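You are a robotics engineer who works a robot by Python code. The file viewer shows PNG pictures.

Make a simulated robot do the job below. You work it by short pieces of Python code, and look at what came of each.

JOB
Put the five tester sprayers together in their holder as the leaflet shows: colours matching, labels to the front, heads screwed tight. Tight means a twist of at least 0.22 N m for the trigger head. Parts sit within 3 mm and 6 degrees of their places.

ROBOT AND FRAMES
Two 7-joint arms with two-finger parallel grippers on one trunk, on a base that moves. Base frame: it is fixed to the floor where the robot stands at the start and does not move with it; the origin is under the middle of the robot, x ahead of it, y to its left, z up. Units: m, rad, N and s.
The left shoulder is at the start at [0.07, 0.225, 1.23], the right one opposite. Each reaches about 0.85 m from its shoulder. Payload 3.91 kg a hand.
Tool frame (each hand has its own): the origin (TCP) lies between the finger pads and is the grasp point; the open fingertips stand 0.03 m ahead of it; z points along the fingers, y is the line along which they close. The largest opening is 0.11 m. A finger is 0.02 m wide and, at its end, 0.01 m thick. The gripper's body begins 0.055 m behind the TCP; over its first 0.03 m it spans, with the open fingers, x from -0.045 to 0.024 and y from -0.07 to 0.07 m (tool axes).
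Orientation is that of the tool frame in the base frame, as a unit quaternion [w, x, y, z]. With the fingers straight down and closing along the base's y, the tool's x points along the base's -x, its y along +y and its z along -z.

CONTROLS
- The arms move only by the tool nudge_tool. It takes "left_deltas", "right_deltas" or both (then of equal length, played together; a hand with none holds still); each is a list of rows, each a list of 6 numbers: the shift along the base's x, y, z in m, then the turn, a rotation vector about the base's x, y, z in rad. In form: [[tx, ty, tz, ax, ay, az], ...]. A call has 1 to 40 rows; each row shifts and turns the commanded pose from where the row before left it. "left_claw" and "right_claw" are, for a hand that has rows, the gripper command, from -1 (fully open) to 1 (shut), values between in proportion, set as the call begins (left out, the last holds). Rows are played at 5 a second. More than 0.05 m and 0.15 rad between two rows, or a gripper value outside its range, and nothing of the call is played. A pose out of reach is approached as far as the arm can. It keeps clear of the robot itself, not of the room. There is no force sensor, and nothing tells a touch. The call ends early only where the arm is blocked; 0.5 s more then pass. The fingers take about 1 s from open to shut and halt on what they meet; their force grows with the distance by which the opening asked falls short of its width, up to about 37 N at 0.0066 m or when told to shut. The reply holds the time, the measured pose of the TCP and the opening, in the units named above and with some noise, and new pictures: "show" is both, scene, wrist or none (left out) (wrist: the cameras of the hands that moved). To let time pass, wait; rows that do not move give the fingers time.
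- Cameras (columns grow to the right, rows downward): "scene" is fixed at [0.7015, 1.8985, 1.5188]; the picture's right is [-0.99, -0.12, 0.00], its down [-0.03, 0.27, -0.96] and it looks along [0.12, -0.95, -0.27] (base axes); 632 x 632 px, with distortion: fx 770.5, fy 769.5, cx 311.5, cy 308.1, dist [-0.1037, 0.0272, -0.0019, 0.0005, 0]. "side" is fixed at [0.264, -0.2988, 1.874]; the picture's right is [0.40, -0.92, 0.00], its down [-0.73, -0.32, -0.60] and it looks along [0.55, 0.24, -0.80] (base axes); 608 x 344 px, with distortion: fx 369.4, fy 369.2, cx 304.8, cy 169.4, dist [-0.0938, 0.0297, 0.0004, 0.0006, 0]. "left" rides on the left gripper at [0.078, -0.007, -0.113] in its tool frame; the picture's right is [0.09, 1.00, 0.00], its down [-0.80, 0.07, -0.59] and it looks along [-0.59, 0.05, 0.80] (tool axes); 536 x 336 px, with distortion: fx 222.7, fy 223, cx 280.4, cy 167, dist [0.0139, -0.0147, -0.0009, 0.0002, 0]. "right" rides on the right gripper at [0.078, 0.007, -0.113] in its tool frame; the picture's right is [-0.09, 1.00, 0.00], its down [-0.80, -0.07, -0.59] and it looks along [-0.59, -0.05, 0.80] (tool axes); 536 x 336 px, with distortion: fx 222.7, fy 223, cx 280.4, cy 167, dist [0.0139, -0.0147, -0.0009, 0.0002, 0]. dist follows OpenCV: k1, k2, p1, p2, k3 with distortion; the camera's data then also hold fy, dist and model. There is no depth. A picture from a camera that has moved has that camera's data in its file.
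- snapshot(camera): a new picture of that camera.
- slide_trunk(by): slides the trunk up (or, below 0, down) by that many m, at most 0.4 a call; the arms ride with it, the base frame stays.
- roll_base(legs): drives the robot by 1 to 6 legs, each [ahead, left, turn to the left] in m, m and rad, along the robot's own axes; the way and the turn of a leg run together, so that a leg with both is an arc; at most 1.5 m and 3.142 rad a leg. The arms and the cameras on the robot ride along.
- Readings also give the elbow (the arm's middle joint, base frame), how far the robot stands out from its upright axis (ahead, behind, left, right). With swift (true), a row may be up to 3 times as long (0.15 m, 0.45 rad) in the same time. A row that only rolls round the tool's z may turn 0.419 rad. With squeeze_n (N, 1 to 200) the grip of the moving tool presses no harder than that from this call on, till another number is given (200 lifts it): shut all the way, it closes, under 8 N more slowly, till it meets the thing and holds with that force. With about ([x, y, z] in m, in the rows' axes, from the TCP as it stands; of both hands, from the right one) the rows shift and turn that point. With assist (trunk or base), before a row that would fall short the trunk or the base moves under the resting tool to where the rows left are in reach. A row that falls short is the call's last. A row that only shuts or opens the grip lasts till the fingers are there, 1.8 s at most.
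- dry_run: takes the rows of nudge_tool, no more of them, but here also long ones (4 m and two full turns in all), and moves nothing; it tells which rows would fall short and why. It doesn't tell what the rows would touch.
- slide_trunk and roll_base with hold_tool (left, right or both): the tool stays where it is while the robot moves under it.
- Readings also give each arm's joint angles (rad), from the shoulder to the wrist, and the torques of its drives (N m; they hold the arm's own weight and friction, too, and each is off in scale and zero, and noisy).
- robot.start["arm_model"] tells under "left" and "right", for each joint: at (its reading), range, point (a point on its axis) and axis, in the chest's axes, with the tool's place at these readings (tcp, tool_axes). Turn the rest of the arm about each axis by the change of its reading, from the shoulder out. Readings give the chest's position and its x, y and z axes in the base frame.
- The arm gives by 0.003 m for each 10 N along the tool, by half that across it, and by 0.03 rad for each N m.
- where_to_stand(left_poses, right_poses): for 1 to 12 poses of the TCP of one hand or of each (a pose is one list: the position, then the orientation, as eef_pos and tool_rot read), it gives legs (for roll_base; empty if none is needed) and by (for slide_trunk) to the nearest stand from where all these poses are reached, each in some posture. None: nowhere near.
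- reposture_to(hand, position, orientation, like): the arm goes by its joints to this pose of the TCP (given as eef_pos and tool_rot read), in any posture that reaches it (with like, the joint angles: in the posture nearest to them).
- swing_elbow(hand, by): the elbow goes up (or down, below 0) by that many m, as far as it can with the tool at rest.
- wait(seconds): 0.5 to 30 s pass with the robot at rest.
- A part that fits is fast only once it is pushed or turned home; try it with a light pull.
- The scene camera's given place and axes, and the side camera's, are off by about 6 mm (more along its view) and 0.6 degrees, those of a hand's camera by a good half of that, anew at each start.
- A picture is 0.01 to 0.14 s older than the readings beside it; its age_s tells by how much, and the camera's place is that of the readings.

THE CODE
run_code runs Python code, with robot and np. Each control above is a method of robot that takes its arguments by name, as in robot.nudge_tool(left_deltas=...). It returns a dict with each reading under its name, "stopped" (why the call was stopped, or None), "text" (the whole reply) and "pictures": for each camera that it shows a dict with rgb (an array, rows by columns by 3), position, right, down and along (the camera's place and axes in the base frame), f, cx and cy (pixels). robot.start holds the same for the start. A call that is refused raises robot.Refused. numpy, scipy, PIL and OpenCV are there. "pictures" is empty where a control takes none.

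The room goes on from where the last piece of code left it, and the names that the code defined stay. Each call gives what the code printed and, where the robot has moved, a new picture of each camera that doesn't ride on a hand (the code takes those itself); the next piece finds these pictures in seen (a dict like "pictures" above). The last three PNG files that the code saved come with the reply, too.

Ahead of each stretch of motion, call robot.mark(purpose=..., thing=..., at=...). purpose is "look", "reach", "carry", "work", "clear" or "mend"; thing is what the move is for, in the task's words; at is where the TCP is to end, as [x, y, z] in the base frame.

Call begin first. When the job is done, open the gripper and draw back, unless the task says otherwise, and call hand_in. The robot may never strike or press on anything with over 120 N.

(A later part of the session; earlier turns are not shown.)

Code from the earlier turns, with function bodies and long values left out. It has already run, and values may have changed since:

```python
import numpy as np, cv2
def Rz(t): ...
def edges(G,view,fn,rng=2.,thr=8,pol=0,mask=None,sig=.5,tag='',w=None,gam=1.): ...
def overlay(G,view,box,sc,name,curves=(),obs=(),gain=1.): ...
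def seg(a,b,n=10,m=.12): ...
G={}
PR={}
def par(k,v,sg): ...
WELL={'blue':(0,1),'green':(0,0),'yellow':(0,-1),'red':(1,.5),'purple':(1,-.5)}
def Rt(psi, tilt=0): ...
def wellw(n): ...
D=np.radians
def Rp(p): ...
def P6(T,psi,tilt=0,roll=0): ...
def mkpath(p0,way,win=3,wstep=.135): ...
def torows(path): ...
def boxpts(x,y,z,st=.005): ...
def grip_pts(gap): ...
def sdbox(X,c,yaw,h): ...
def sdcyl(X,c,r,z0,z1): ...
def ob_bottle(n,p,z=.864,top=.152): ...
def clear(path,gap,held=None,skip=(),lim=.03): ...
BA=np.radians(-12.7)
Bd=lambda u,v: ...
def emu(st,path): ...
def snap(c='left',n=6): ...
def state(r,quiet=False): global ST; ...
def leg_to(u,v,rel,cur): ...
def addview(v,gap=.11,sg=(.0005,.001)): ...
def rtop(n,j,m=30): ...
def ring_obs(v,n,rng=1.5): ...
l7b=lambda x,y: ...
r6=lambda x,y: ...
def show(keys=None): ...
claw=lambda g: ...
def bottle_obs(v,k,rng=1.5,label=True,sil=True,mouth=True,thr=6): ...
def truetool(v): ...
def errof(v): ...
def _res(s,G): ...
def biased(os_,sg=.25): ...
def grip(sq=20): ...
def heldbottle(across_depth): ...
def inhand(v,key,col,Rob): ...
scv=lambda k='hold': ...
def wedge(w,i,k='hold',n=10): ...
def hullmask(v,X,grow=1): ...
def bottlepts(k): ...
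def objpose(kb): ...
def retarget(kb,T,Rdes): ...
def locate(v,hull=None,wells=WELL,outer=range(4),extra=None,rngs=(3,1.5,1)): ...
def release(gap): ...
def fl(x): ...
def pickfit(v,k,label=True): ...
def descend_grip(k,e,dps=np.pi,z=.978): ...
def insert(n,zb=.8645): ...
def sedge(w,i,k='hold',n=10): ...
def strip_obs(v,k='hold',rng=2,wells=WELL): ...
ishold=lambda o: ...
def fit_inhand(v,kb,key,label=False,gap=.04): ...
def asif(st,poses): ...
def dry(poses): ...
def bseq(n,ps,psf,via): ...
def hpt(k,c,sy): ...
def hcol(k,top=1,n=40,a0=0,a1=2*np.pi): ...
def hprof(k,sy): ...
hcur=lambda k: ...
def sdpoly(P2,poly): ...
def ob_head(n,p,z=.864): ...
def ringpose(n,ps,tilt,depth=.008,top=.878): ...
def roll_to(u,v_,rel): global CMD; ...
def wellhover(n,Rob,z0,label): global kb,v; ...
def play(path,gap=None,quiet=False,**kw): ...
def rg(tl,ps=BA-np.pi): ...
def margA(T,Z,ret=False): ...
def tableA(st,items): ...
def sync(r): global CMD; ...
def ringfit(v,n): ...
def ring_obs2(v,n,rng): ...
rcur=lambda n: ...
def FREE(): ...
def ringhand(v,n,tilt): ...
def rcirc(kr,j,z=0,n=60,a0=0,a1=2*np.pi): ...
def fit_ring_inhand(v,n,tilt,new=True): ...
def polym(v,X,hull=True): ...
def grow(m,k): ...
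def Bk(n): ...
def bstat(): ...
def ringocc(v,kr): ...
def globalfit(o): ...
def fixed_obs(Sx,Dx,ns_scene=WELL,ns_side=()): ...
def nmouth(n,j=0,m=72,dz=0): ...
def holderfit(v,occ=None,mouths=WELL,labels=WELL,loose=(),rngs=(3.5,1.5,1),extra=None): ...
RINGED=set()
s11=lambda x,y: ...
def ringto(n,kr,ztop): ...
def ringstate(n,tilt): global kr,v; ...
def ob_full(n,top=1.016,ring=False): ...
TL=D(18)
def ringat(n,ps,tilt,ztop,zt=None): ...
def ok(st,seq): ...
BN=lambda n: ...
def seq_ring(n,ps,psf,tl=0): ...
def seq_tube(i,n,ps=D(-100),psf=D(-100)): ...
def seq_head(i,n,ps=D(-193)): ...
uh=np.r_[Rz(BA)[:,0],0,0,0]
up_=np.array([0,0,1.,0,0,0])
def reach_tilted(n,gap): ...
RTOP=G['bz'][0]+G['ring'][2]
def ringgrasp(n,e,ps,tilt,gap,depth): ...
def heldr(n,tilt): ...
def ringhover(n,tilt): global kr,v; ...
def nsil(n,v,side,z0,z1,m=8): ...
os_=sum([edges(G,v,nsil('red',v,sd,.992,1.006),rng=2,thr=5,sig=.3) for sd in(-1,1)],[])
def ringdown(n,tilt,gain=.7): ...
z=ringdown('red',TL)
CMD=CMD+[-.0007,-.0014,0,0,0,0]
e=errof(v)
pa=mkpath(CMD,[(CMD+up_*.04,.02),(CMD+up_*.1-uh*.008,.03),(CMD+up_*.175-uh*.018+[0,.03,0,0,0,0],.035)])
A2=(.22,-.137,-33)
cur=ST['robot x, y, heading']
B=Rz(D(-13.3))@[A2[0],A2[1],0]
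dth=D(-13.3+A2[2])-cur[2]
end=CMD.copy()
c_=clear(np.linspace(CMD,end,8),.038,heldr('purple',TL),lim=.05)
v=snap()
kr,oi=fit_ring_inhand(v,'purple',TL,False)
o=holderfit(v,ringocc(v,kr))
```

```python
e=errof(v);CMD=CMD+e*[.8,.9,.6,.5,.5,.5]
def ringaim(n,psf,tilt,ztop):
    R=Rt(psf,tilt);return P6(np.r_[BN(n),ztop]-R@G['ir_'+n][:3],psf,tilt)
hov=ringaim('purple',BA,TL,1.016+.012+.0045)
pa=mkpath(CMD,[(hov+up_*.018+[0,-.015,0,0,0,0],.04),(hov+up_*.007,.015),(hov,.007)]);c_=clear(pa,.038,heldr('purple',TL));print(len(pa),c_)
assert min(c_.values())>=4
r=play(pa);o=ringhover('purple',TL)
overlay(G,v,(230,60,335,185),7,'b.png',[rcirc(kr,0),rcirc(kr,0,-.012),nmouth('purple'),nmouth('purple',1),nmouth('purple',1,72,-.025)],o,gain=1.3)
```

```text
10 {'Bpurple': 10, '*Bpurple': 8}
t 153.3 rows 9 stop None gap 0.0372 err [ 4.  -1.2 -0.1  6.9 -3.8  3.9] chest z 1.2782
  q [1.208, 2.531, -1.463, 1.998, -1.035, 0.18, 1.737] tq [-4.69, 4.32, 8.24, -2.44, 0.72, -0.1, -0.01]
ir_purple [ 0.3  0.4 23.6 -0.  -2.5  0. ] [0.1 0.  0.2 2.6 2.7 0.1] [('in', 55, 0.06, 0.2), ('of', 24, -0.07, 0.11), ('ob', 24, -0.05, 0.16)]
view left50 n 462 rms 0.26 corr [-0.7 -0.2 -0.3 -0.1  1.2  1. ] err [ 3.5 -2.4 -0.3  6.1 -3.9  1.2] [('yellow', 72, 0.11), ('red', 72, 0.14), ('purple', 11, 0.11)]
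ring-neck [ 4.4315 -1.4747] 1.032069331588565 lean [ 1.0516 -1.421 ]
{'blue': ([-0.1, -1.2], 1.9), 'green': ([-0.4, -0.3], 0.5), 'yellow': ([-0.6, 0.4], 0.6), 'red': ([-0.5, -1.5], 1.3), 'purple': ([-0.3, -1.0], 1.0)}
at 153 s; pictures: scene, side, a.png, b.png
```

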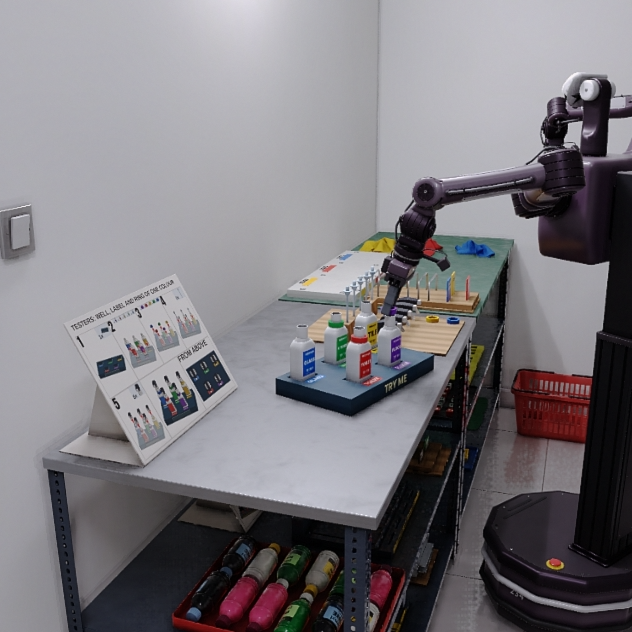

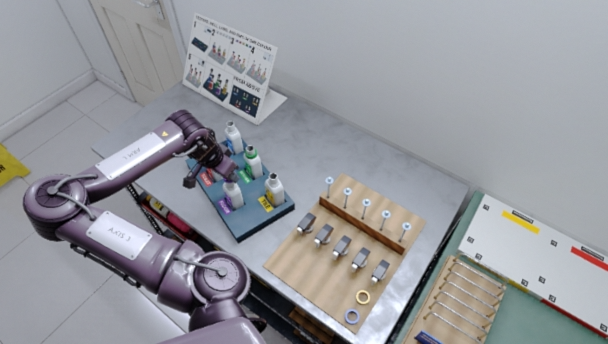

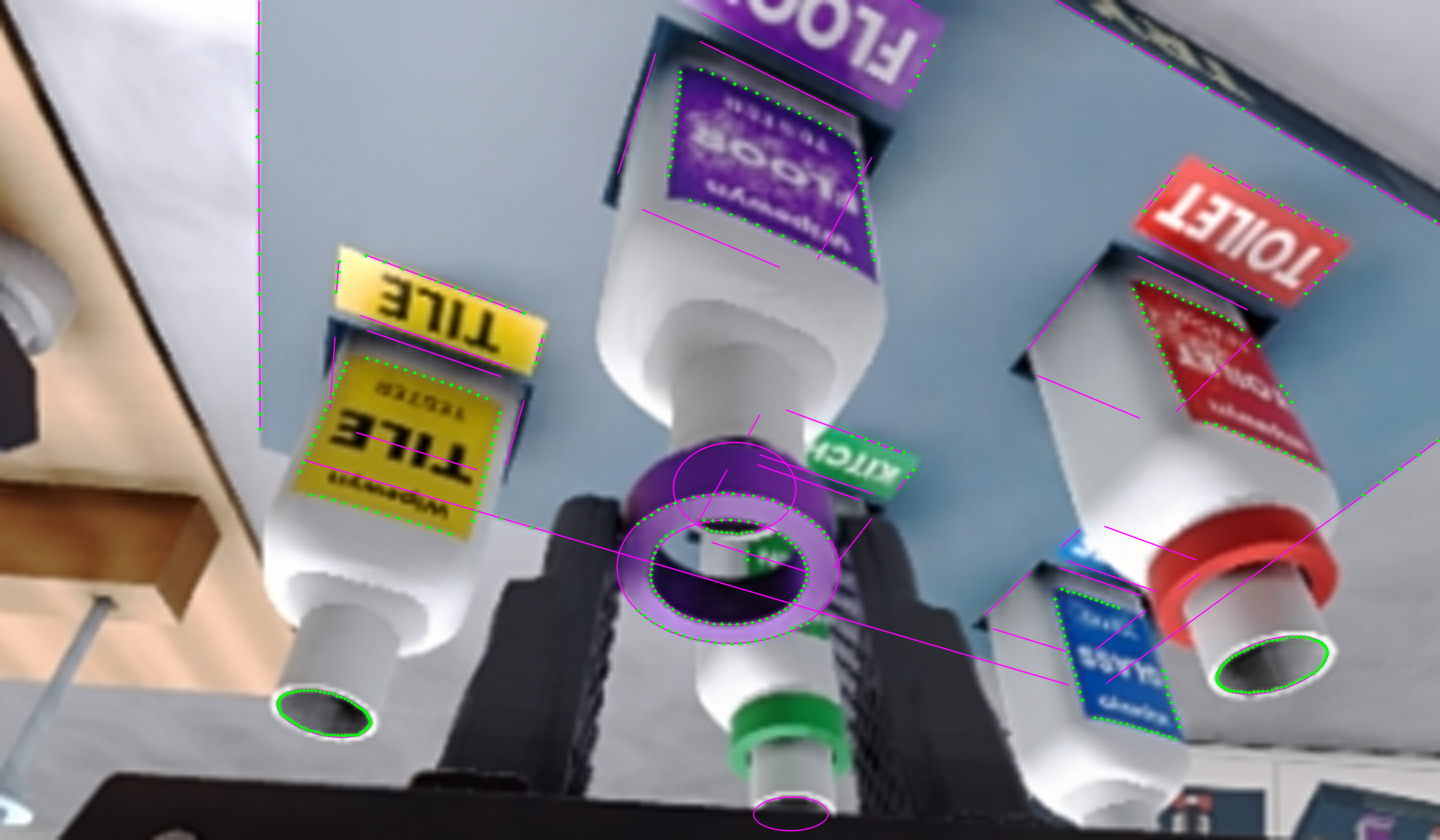

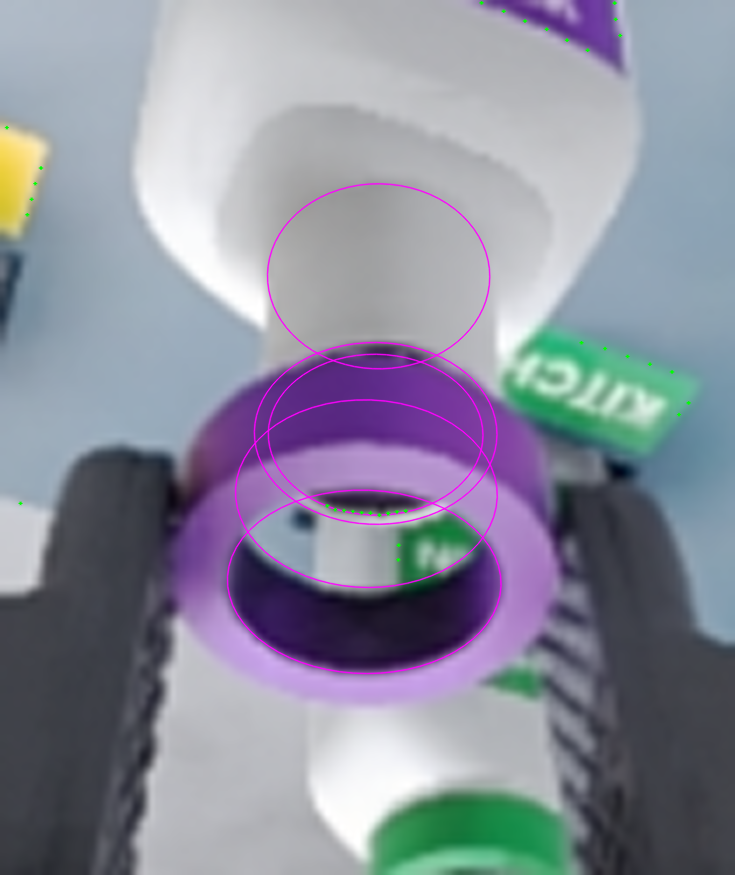

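```python
import inspect
t_=ringto('purple',kr,G['ntop'][0]+.012+.0028);print(t_,dry(np.array([t_])))
robot.mark(purpose='carry',thing='purple ring',at=fl(t_))
r=play(mkpath(CMD,[(t_,.007)]))
o=ringhover('purple',TL)
```

```text
[ 0.7291  0.1493  1.0537 -0.2217  0.3142  0.    ] every row is in reach
t 154.8 rows 3 stop None gap 0.0372 err [ 2.9 -1.9 -1.1 -2.8 -6.2  3.5] chest z 1.2782
  q [1.211, 2.546, -1.475, 2.009, -1.028, 0.182, 1.721] tq [-4.1, 5.56, 7.5, -2.29, 0.8, -0.09, -0.06]
ir_purple [ 0.3  0.4 23.6  0.  -1.9  0. ] [0.1 0.  0.2 2.6 2.7 0.1] [('in', 60, 0.04, 0.19), ('of', 24, -0.07, 0.11), ('ob', 23, -0.04, 0.2)]
view left51 n 440 rms 0.27 corr [-0.7  0.3 -0.3  1.   1.5  1.5] err [ 2.6 -2.4 -0.8 -3.1 -3.6  0.6] [('yellow', 69, 0.14), ('red', 72, 0.15), ('purple', 24, 0.26)]
ring-neck [-1.8441  0.3008] 1.0303186076487207 lean [ 1.5786 -0.9606]
{'blue': ([-0.1, -1.2], 1.7), 'green': ([-0.4, -0.3], 0.5), 'yellow': ([-0.7, 0.3], 0.3), 'red': ([-0.7, -1.6], 1.6), 'purple': ([0.7, -0.8], 0.9)}
at 155 s; pictures: scene, side, a.png
```

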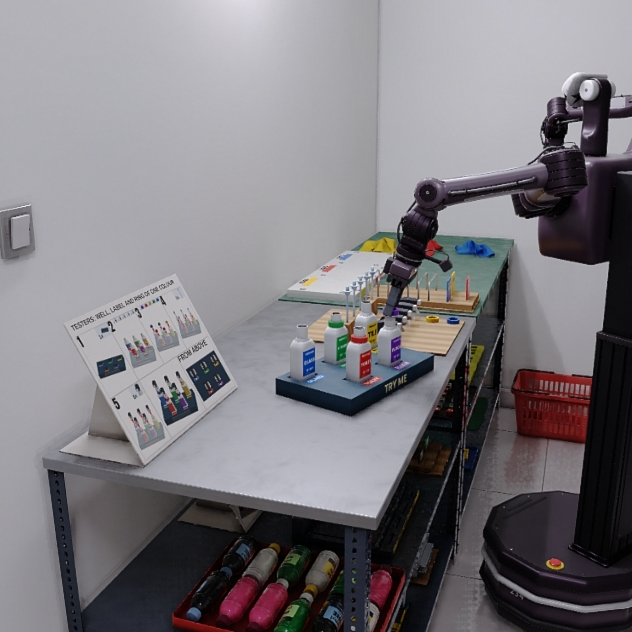

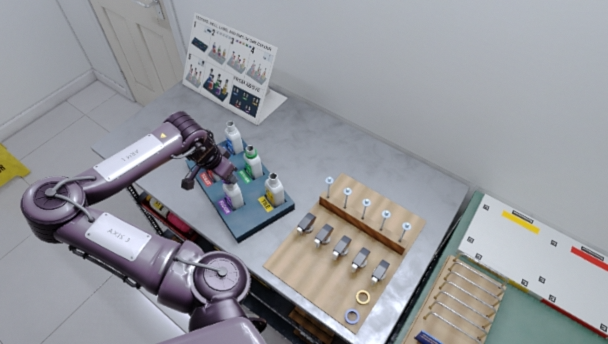

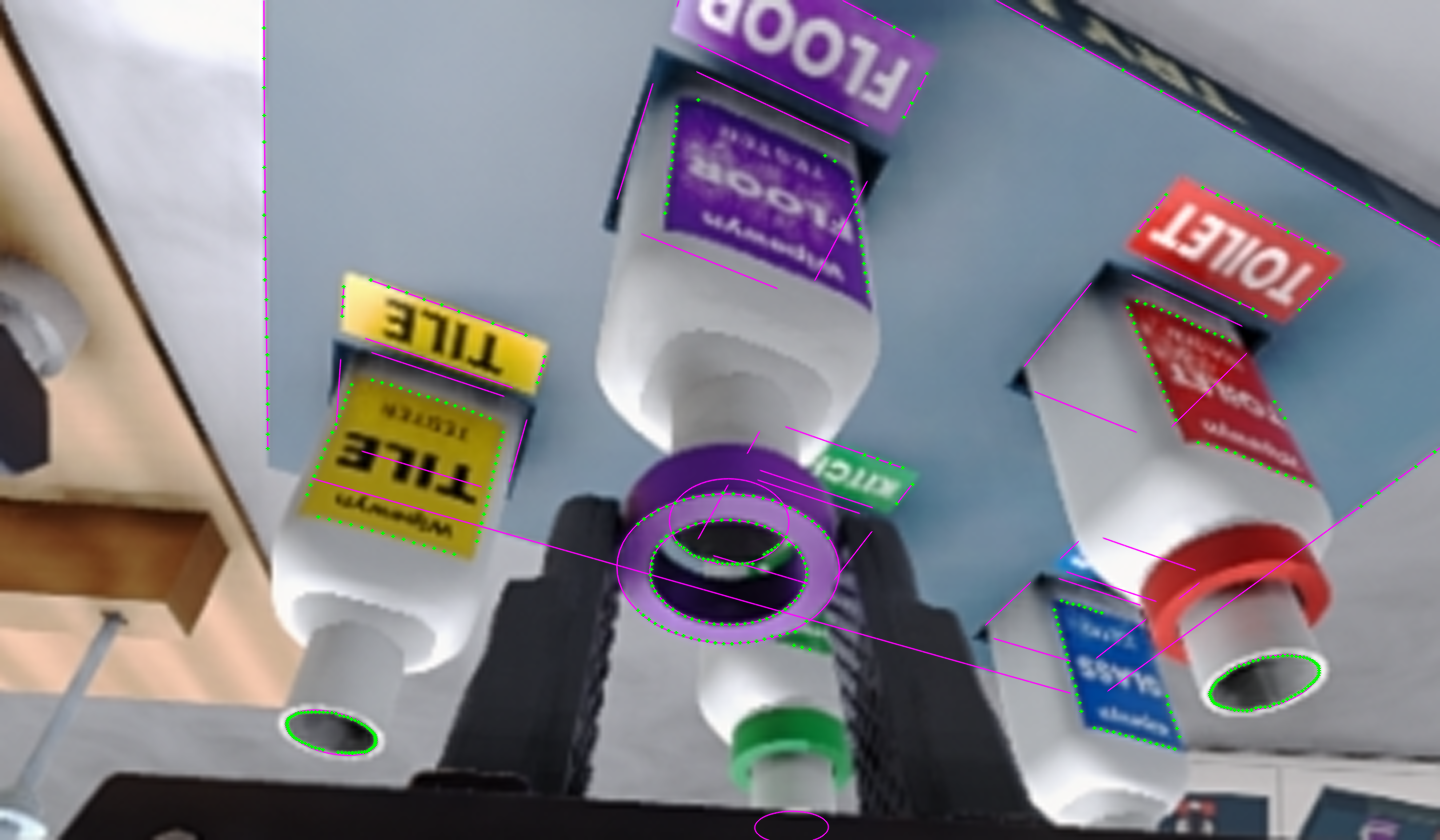

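```python
robot.mark(purpose='carry',thing='purple ring',at=fl(ringto('purple',kr,.9965)))
z=ringdown('purple',TL);print(z)
```

```text
t 156.7 rows 8 stop None gap 0.0372 err [ 3.7 -1.8 -0.1 -2.2 -3.9  3.4] chest z 1.2782
  q [1.237, 2.512, -1.581, 1.995, -0.956, 0.12, 1.705] tq [-4.1, 4.56, 6.73, -1.24, 0.54, 0.06, -0.07]
view left52 n 382 rms 0.23 corr [-0.2  0.7 -0.1 -4.5  1.8  0.7] err [ 3.2 -3.  -0.  -3.2 -6.9  2.4] [('red', 32, 0.11), ('purple', 72, 0.15)]
ring-neck [ 1.225  -0.9764] ring top 0.9972572314475658
0.9972572314475658
at 157 s; pictures: scene, side, b.png
```

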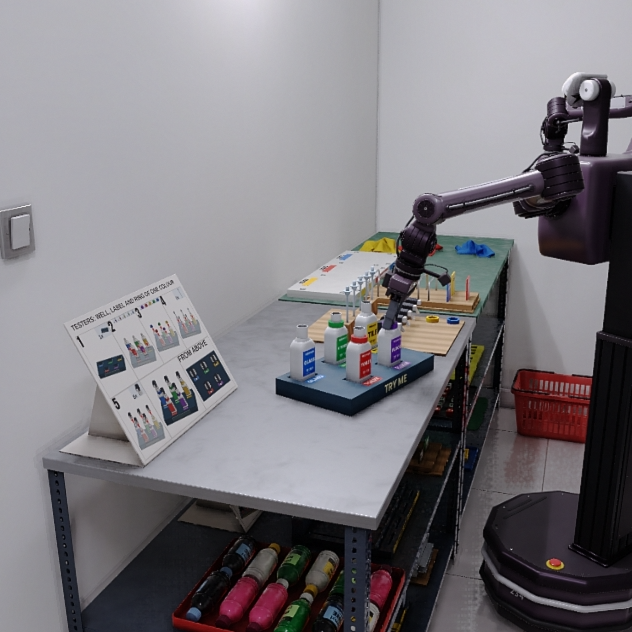

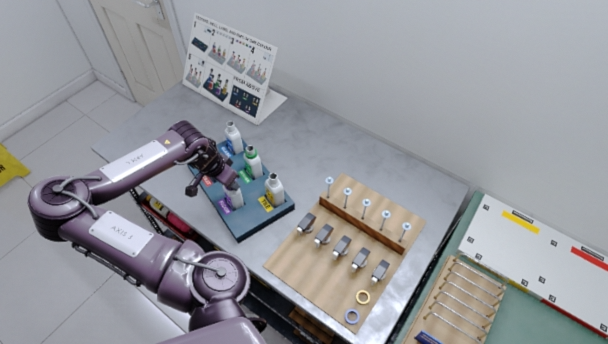

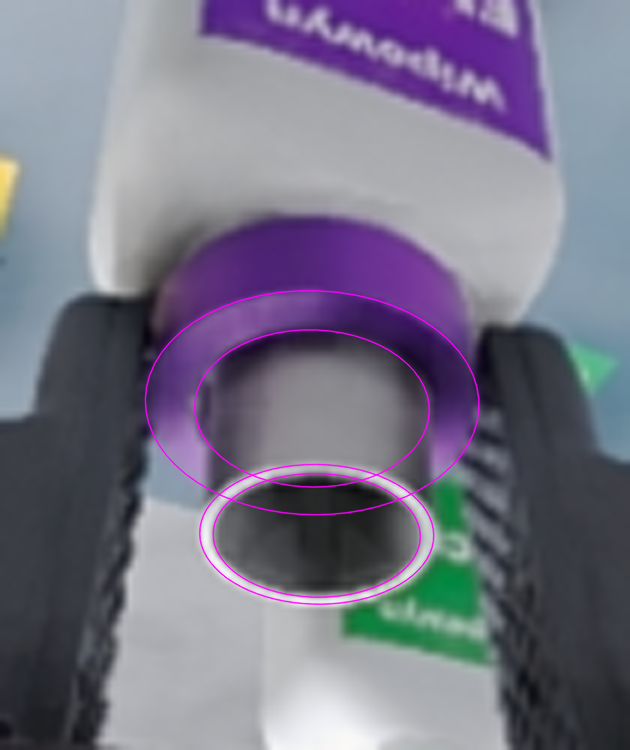

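```python
CMD[:3]+=np.array([.003,-.002,-.0003])
RINGED.add('purple');ob_full('purple',ring=True)
n='yellow';psy=D(-100)
hv=ringpose(n,psy,0,.008,RTOP)+up_*.045
a=CMD+up_*.04; b=P6([.70,.03,1.10],D(-50),D(8)); c=P6([.65,-.20,1.06],D(-90),0); d=hv+up_*.03
path=mkpath(CMD,[(a,.02),(b,.04),(c,.045),(d,.04),(hv,.02)])
print(len(path),clear(path,.054),robot.dry_run(left_deltas=torows(path))['text'])
print(path.round(3))
```

```text
21 {'H4': -3, 'Bpurple': 8} every row is in reach
[[ 0.733  0.147  1.02  -0.222  0.314  0.   ]
 [ 0.733  0.147  1.025 -0.222  0.314  0.   ]
 [ 0.733  0.147  1.039 -0.222  0.314  0.   ]
 [ 0.732  0.142  1.056 -0.251  0.306  0.   ]
 [ 0.727  0.125  1.067 -0.342  0.282  0.   ]
 [ 0.721  0.103  1.075 -0.469  0.248  0.   ]
 [ 0.714  0.08   1.083 -0.596  0.214  0.   ]
 [ 0.708  0.057  1.091 -0.722  0.18   0.   ]
 [ 0.701  0.031  1.096 -0.85   0.147  0.   ]
 [ 0.692 -0.005  1.094 -0.977  0.119  0.   ]
 [ 0.683 -0.047  1.087 -1.105  0.093  0.   ]
 [ 0.674 -0.089  1.079 -1.233  0.067  0.   ]
 [ 0.665 -0.131  1.072 -1.361  0.042  0.   ]
 [ 0.656 -0.173  1.064 -1.486  0.017  0.   ]
 [ 0.648 -0.21   1.05  -1.578  0.003  0.   ]
 [ 0.64  -0.242  1.029 -1.633  0.     0.   ]
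 [ 0.633 -0.273  1.007 -1.679  0.     0.   ]
 [ 0.627 -0.302  0.985 -1.721  0.     0.   ]
 [ 0.624 -0.317  0.964 -1.743  0.     0.   ]
 [ 0.623 -0.319  0.949 -1.745  0.     0.   ]
 [ 0.623 -0.319  0.944 -1.745  0.     0.   ]]
at 157 s; pictures: scene, side
```

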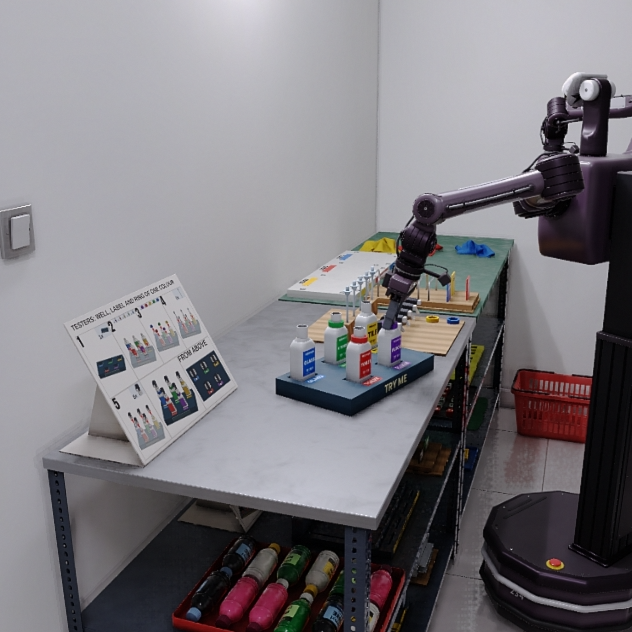

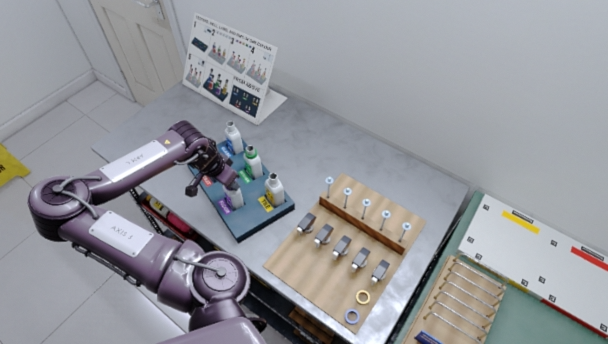

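```python
for ps in (-100,-130,-145,-160,-175,-193):
    g=ringpose('yellow',D(ps),0,.008,RTOP)
    pp=np.array([g+up_*z for z in (0,.01,.02,.03,.045,.07)])
    print(ps,clear(pp,.054),clear(np.array([ringpose('blue',D(ps),0,.008,RTOP)+up_*z for z in (0,.02,.045)]),.054))
print(G['r_yellow'],G['r_blue'],G['hd4'])
```

```text
-100 {'H4': -9, 'board': 3} {'board': 3}
-130 {'H4': -5, 'board': 3} {'board': 3}
-145 {'H4': 2, 'board': 3} {'board': 3}
-160 {'H4': 10, 'board': 3} {'board': 3}
-175 {'H4': 18, 'board': 3} {'board': 3}
-193 {'H3': 24, 'H4': 27, 'board': 3} {'board': 3}
[ 0.6232 -0.3188] [ 0.563  -0.3088] [ 0.7015 -0.3393  2.9276]
at 157 s; pictures: none, as the robot has not moved
```

```python
for ps,tl,pf in ((-12.7,18,-12.7),(-30,10,-40),(-30,0,-60),(-170,0,-150),(-165,0,-120)):
    hv=ringpose('yellow',D(ps),D(tl),.008,RTOP)
    a=CMD+up_*.04;m=(a+hv)/2;m[2]=1.09
    R=Rt(D(pf),D(tl));pl=P6(np.r_[BN('yellow'),.997]-R[:,2]*.022,D(pf),D(tl))
    hb=ringpose('blue',D(pf),D(tl),.008,RTOP);plb=P6(np.r_[BN('blue'),.997]-R[:,2]*.022,D(pf),D(tl))
    seq=[a,m,hv+up_*.045,hv,hv+up_*.1,pl+up_*.05,pl,pl+up_*.05,hb+up_*.1,hb,hb+up_*.1,plb+up_*.06,plb]
    print(ps,tl,pf,clear(np.array([hv,hv+up_*.02]),.054),dry(np.array(seq)))
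```

```text
-12.7 18 -12.7 {'H3': 25, 'H4': 25, 'board': 0} SHORT: row 2, 3, 4, 5, 6, 7, 8, 9, 10, 11, 12 (row 2: joint 4, 5 at its end (1 is at the shoulder); short by 0.024 m and 0.0 rad; idx[0, 1, 2, 3, 4, 5, 6, 7, 8, 9, 10, 11, 12]
-30 10 -40 {'H3': 17, 'H4': 21, 'board': 1} SHORT: row 3, 4, 5, 6, 9, 10, 11, 12 (row 3: joint 5 at its end (1 is at the shoulder); short by 0.147 m and 0.087 rad; another p idx[0, 1, 2, 3, 4, 5, 6, 7, 8, 9, 10, 11, 12]
-30 0 -60 {'H3': 15, 'H4': 21, 'board': 3} every row is in reach
-170 0 -150 {'H4': 15, 'board': 3} every row is in reach
-165 0 -120 {'H4': 13, 'board': 3} every row is in reach
at 157 s; pictures: scene, side
```

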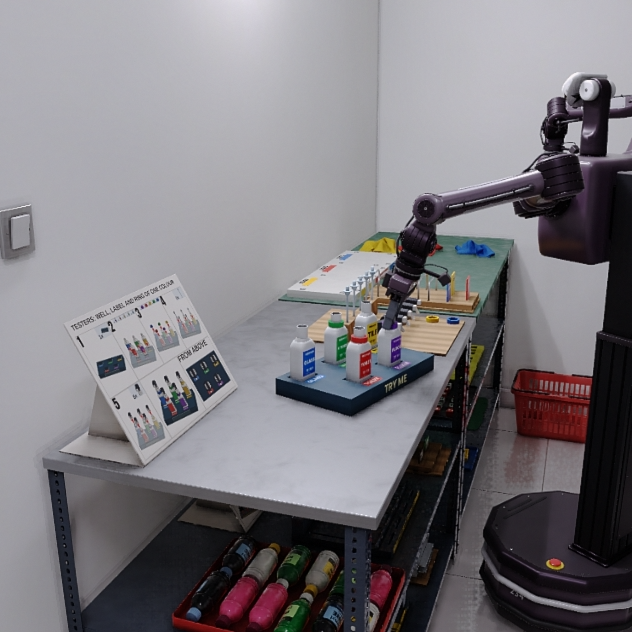

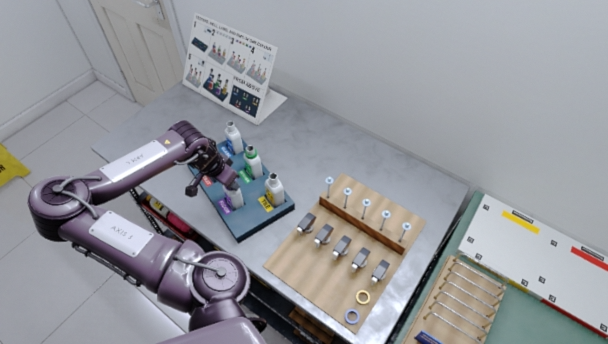

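```python
n='yellow';psy=D(-35)
hv=ringpose(n,psy,0,.008,RTOP)+up_*.045
a=CMD+up_*.04; b=P6([.70,.03,1.10],D(-25),D(6)); c=P6([.645,-.20,1.06],D(-35),0); d=hv+up_*.03
path=mkpath(CMD,[(a,.02),(b,.04),(c,.045),(d,.04),(hv,.02)])
cl=clear(path,.054);print(len(path),cl,clear(np.array([hv-up_*.045,hv-up_*.02]),.054))
t=robot.dry_run(left_deltas=torows(np.vstack([path,hv-up_*.045])))['text'];print(t)
assert 'every' in t and min(cl.values())>4
robot.mark(purpose='clear',thing='purple ring',at=fl(a));release(.054)
robot.mark(purpose='reach',thing='yellow ring',at=fl(hv))
r=play(path,.054)
v=snap();addview(v,ST['left_finger_gap'],(.001,.002))
overlay(G,v,(0,0,536,336),2.5,'a.png',[rtop(m,j,60) for m in('yellow','blue') for j in(0,1)]+hcur(4))
```

```text
19 {'H3': 20, 'H4': 19, 'Bpurple': 8} {'H3': 14, 'H4': 19, 'board': 3}
every row is in reach
open 0.054 t 157.6
t 162.6 rows 18 stop None gap 0.054 err [ 0.1  1.3  0.  -1.4  0.2  2.2] chest z 1.2795
  q [-0.993, 2.423, 0.576, 2.098, -0.867, 0.096, 2.962] tq [14.13, 2.23, 4.81, -1.9, 0.07, 0.0, -0.15]
Traceback (most recent call last):
  File "code86", line 12, in <module>
    overlay(G,v,(0,0,536,336),2.5,'a.png',[rtop(m,j,60) for m in('yellow','blue') for j in(0,1)]+hcur(4))
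    ~~~~~~~^^^^^^^^^^^^^^^^^^^^^^^^^^^^^^^^^^^^^^^^^^^^^^^^^^^^^^^^^^^^^^^^^^^^^^^^^^^^^^^^^^^^^^^^^^^^^^
  File "code50", line 20, in <lambda>
    def hprof(k,sy):return lambda G:bw(G,k,[[G['hp'+c][0],sy*G['hwid'][0],G['hp'+c][1]] for c in HP+'A'])
                                    ~~^^^^^^^^^^^^^^^^^^^^^^^^^^^^^^^^^^^^^^^^^^^^^^^^^^^^^^^^^^^^^^^^^^^
  File "code8", line 12, in bw
    p=G[k];return np.array(X)@Rz(p[2]).T+[p[0],p[1],p[3] if len(p)>3 else G['bz'][0]]
      ~^^^
KeyError: 4
at 163 s; pictures: scene, side
```

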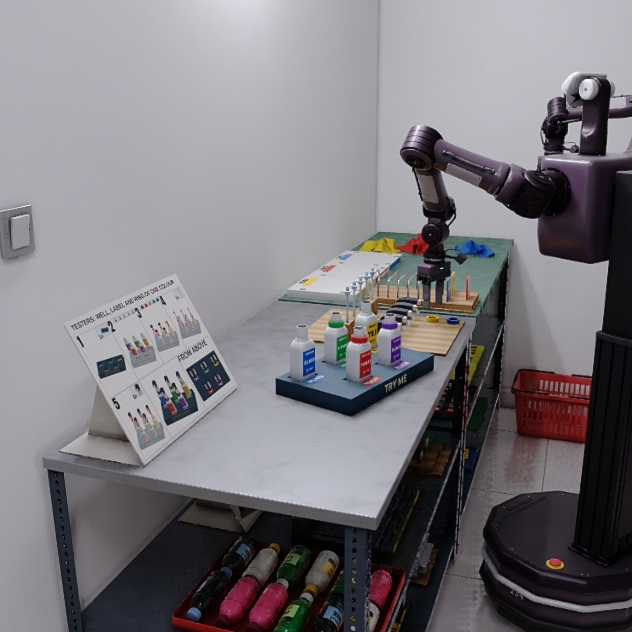

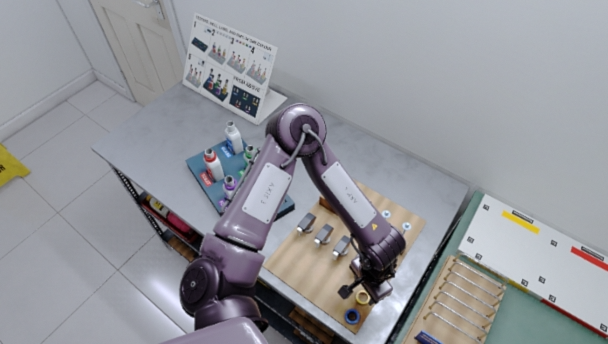

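```python
overlay(G,v,(0,0,536,336),2.5,'a.png',[rtop(m,j,60) for m in('yellow','blue') for j in(0,1)]+hcur('hd4'))
e,o=ringfit(v,'yellow')
overlay(G,v,(200,0,380,180),5,'b.png',[rtop(m,j,60) for m in('yellow','blue') for j in(0,1)],o)
```

```text
r_yellow [ 0.623  -0.3188] err [ 0.4  1.1 -0.4 -2.4  0.9  2.3] [('ryellow0', 60, 0.1, 0.11), ('ryellow1', 60, -0.05, 0.08)]
at 163 s; pictures: a.png, b.png
```

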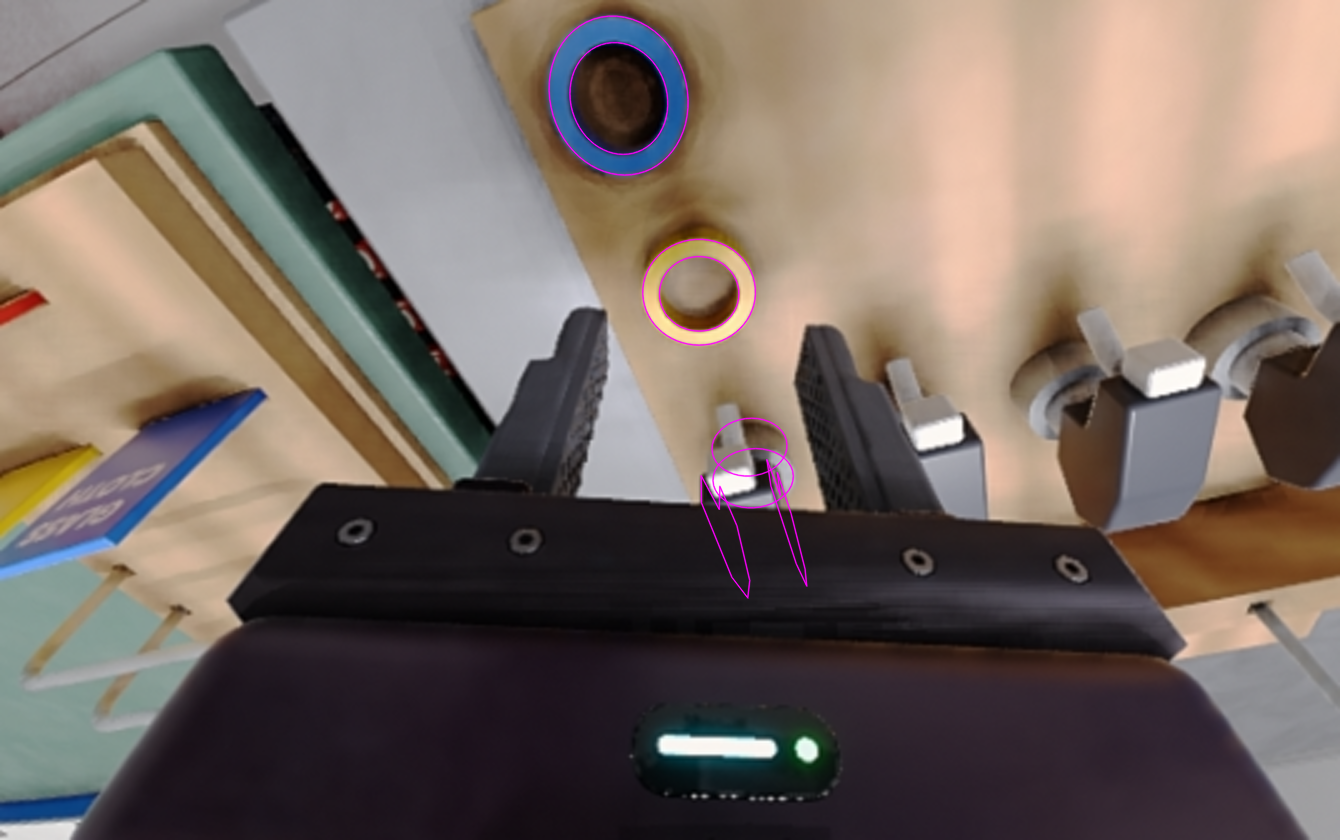

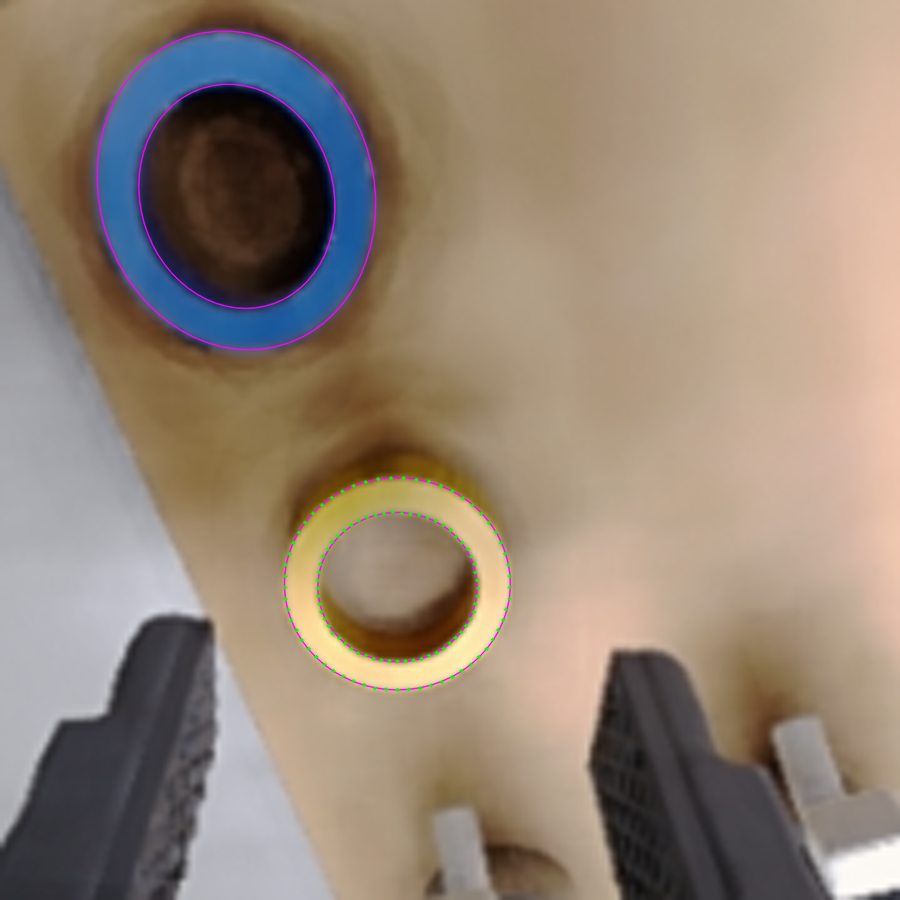

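```python
n='yellow';psy=D(-37)
robot.mark(purpose='reach',thing='yellow ring',at=fl(ringpose(n,psy,0,.008,RTOP)))
v,kr,oi=ringgrasp(n,e,psy,0,.054,.008)
overlay(G,v,(200,60,380,200),6,'a.png',[rcirc(kr,0),rcirc(kr,1)],oi)
```

```text
{'H3': 14, 'H4': 18, 'board': 3}
t 164.0 rows 5 stop None gap 0.054 err [-1.   1.7 -0.   1.7 -2.7  4.1] chest z 1.2795
  q [-1.129, 2.471, 0.56, 2.025, -0.785, 0.026, 2.92] tq [15.38, 1.75, 4.88, -0.77, 0.12, 0.02, -0.1]
gap 0.0372 t 165.6 [14.13, 2.11, 4.75, 0.06, 0.02, 0.09, -0.02]
ir_yellow [-0.6  0.3 22.1 -0.1 -0.8 -0. ] [0.2 0.  0.3 3.5 4.8 0.1] [('in', 60, 0.07, 0.25), ('of', 22, -0.05, 0.19), ('ob', 24, -0.1, 0.14)]
at 166 s; pictures: scene, side, a.png
```

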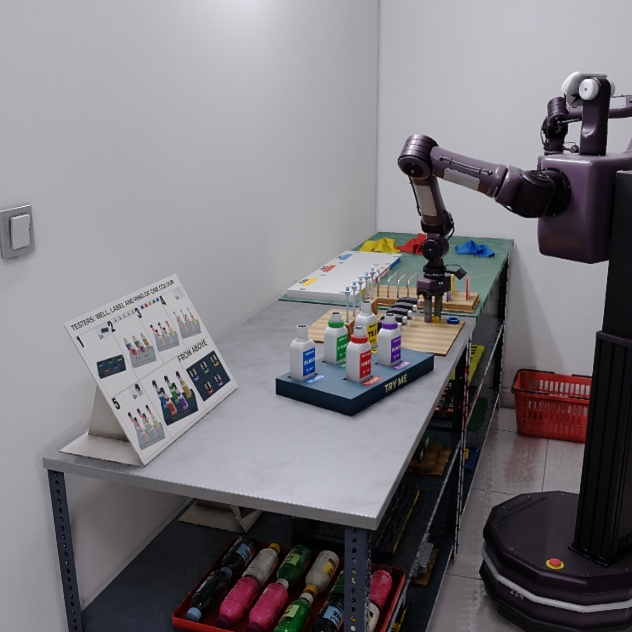

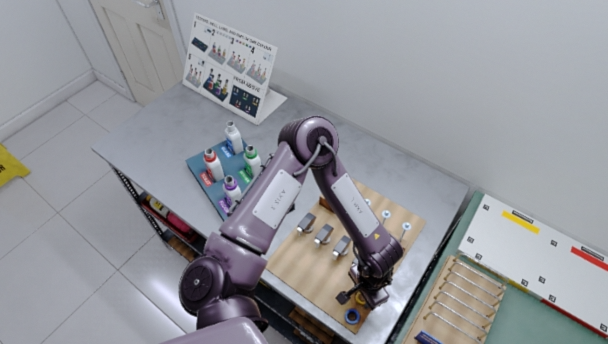

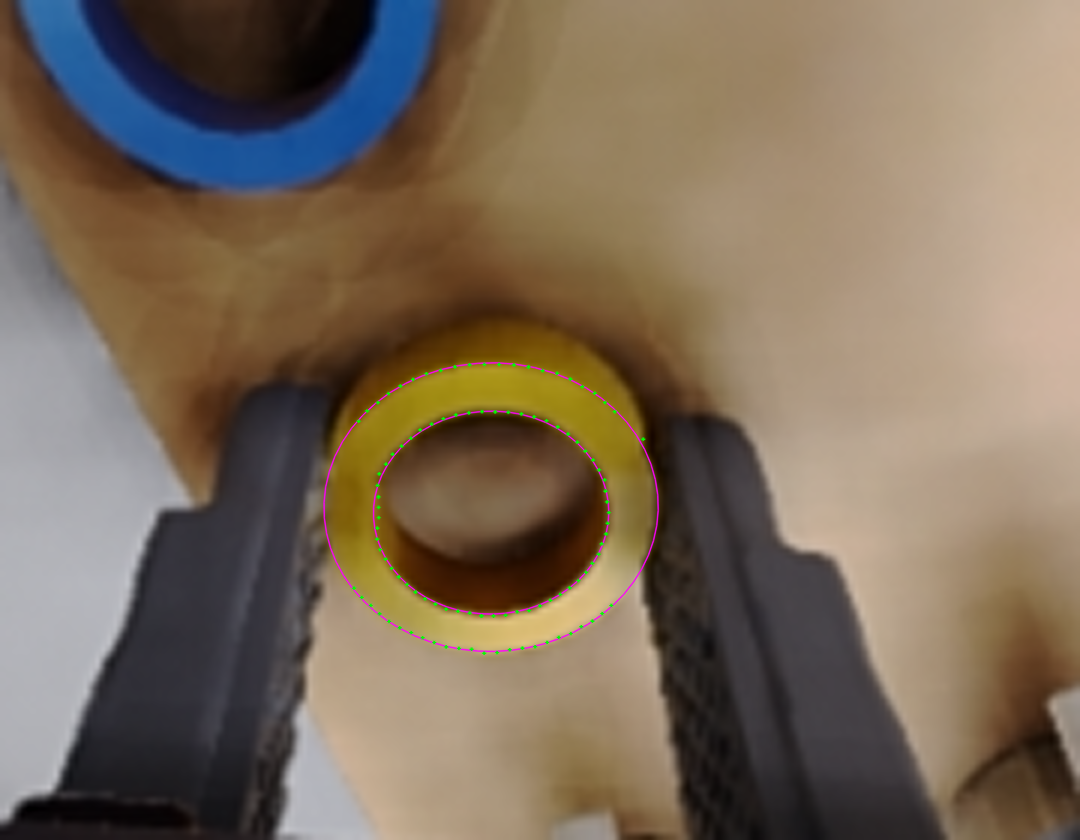

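```python
n='yellow';pf=D(-55)
tg=ringaim(n,pf,0,G['ntop'][0]+.012+.004)
a=CMD+up_*.03;a[3]-=.02;a2=CMD+up_*.10;a2[3]-=.06;a2[:2]+=[.0,.02];b=P6([.72,-.10,1.09],D(-50),0);c=tg+up_*.03
path=mkpath(CMD,[(a,.02),(a2,.04),(b,.045),(c,.04),(tg,.015)])
cl=clear(path,.037,heldr(n,0));print(len(path),cl)
t=robot.dry_run(left_deltas=torows(np.vstack([path,tg-up_*.036])))['text'];print(t)
assert 'every' in t and min(v_ for k_,v_ in cl.items() if k_ not in('board','Byellow'))>8
robot.mark(purpose='carry',thing='yellow ring',at=fl(tg))
r=play(path)
o=ringhover(n,0)
```

```text
18 {'H3': 22, 'H4': 17, 'board': 3, 'Byellow': 9, '*H4': 16, '*board': 0, '*Byellow': 7}
every row is in reach
Traceback (most recent call last):
  File "code89", line 7, in <module>
    assert 'every' in t and min(v_ for k_,v_ in cl.items() if k_ not in('board','Byellow'))>8
           ^^^^^^^^^^^^^^^^^^^^^^^^^^^^^^^^^^^^^^^^^^^^^^^^^^^^^^^^^^^^^^^^^^^^^^^^^^^^^^^^^^
AssertionError
at 166 s; pictures: scene, side
```

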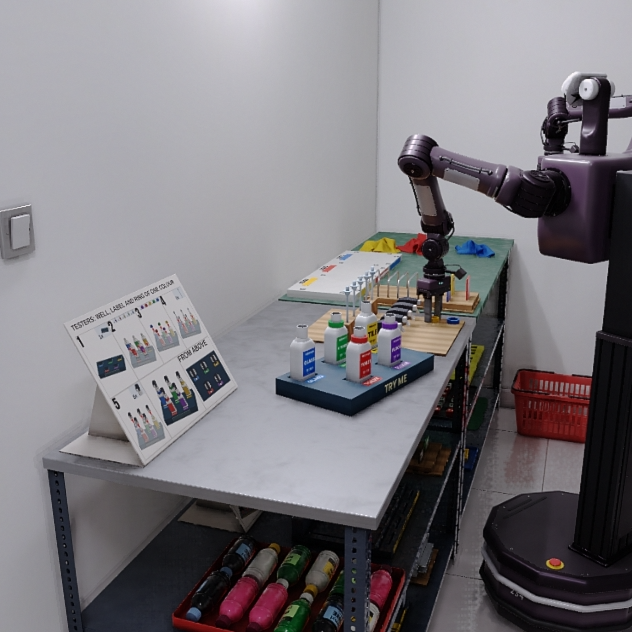

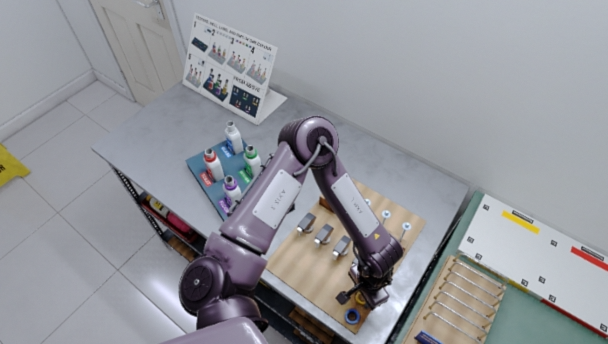

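```python
def okcl(cl,skip=(),m=8):
    bad={k:x for k,x in cl.items() if k.lstrip('*') not in skip and x<m}
    assert not bad,bad
okcl(cl,('board','Byellow'))
robot.mark(purpose='carry',thing='yellow ring',at=fl(tg))
r=play(path)
o=ringhover(n,0)
```

```text
t 170.2 rows 17 stop None gap 0.0372 err [ 0.2  1.6  0.4  4.6 -2.9  1.8] chest z 1.2789
  q [0.394, 2.175, -0.878, 1.792, -1.052, 0.449, 1.389] tq [4.24, 14.78, 6.4, -4.83, -0.06, -0.07, -0.03]
ir_yellow [-0.7  0.3 22.1  0.7  0.5 -0. ] [0.1 0.  0.2 2.8 3.4 0.1] [('in', 56, 0.14, 0.2), ('of', 14, -0.09, 0.23), ('ob', 23, -0.17, 0.2)]
view left55 n 228 rms 0.33 corr [-0.4 -0.6  0.6  0.4 -1.8 -0.5] err [ 0.   1.2 -0.4  4.1 -1.9  2.6] [('green', 72, 0.13), ('yellow', 32, 0.33)]
ring-neck [-0.8585  1.8484] 1.0315908645615548 lean [-0.2467 -3.0855]
{'blue': ([-0.1, -1.2], 1.7), 'green': ([-0.7, -0.2], 1.2), 'yellow': ([0.6, 0.2], -1.3), 'red': ([-0.3, -1.6], 1.5), 'purple': ([-0.7, -0.9], 1.3)}
at 170 s; pictures: scene, side, a.png
```

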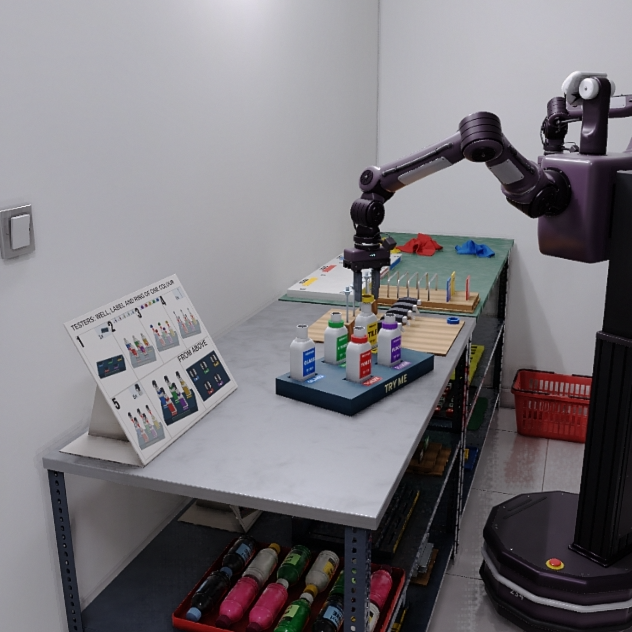

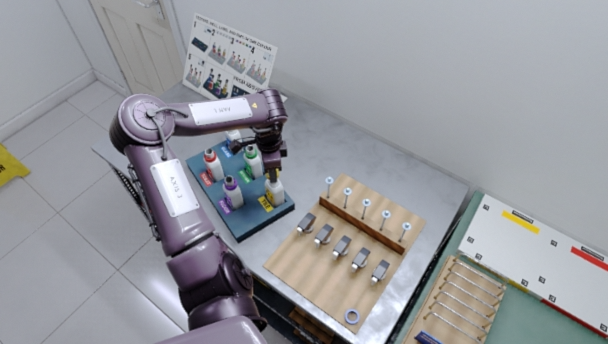

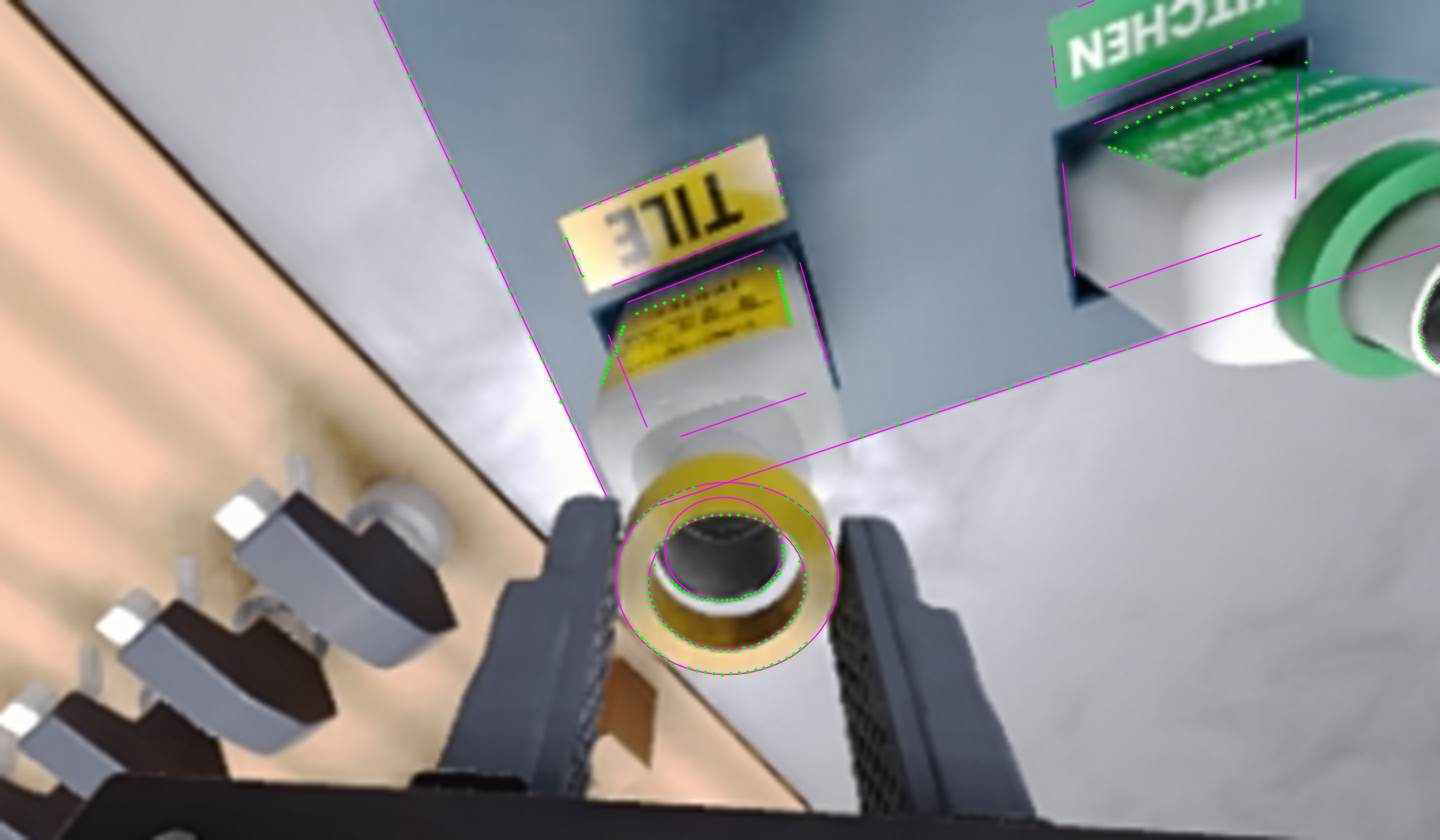

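```python
robot.mark(purpose='carry',thing='yellow ring',at=fl(ringto('yellow',kr,.9965)))
z=ringdown('yellow',0,.8);print(z)
```

```text
t 172.3 rows 9 stop None gap 0.0372 err [-0.2  1.4  1.   5.5 -4.7  2.5] chest z 1.279
  q [0.382, 2.108, -0.925, 1.782, -1.002, 0.384, 1.405] tq [4.58, 14.83, 5.0, -3.11, 0.2, 0.01, -0.07]
view left56 n 256 rms 0.31 corr [ 0.6  0.1  0.3  0.9  1.  -0.3] err [ 0.2  0.6  0.5  4.5 -3.2  2.6] [('green', 46, 0.12), ('yellow', 69, 0.16)]
ring-neck [ 0.3737 -0.1755] ring top 0.9974103848127556
0.9974103848127556
at 172 s; pictures: scene, side, b.png
```

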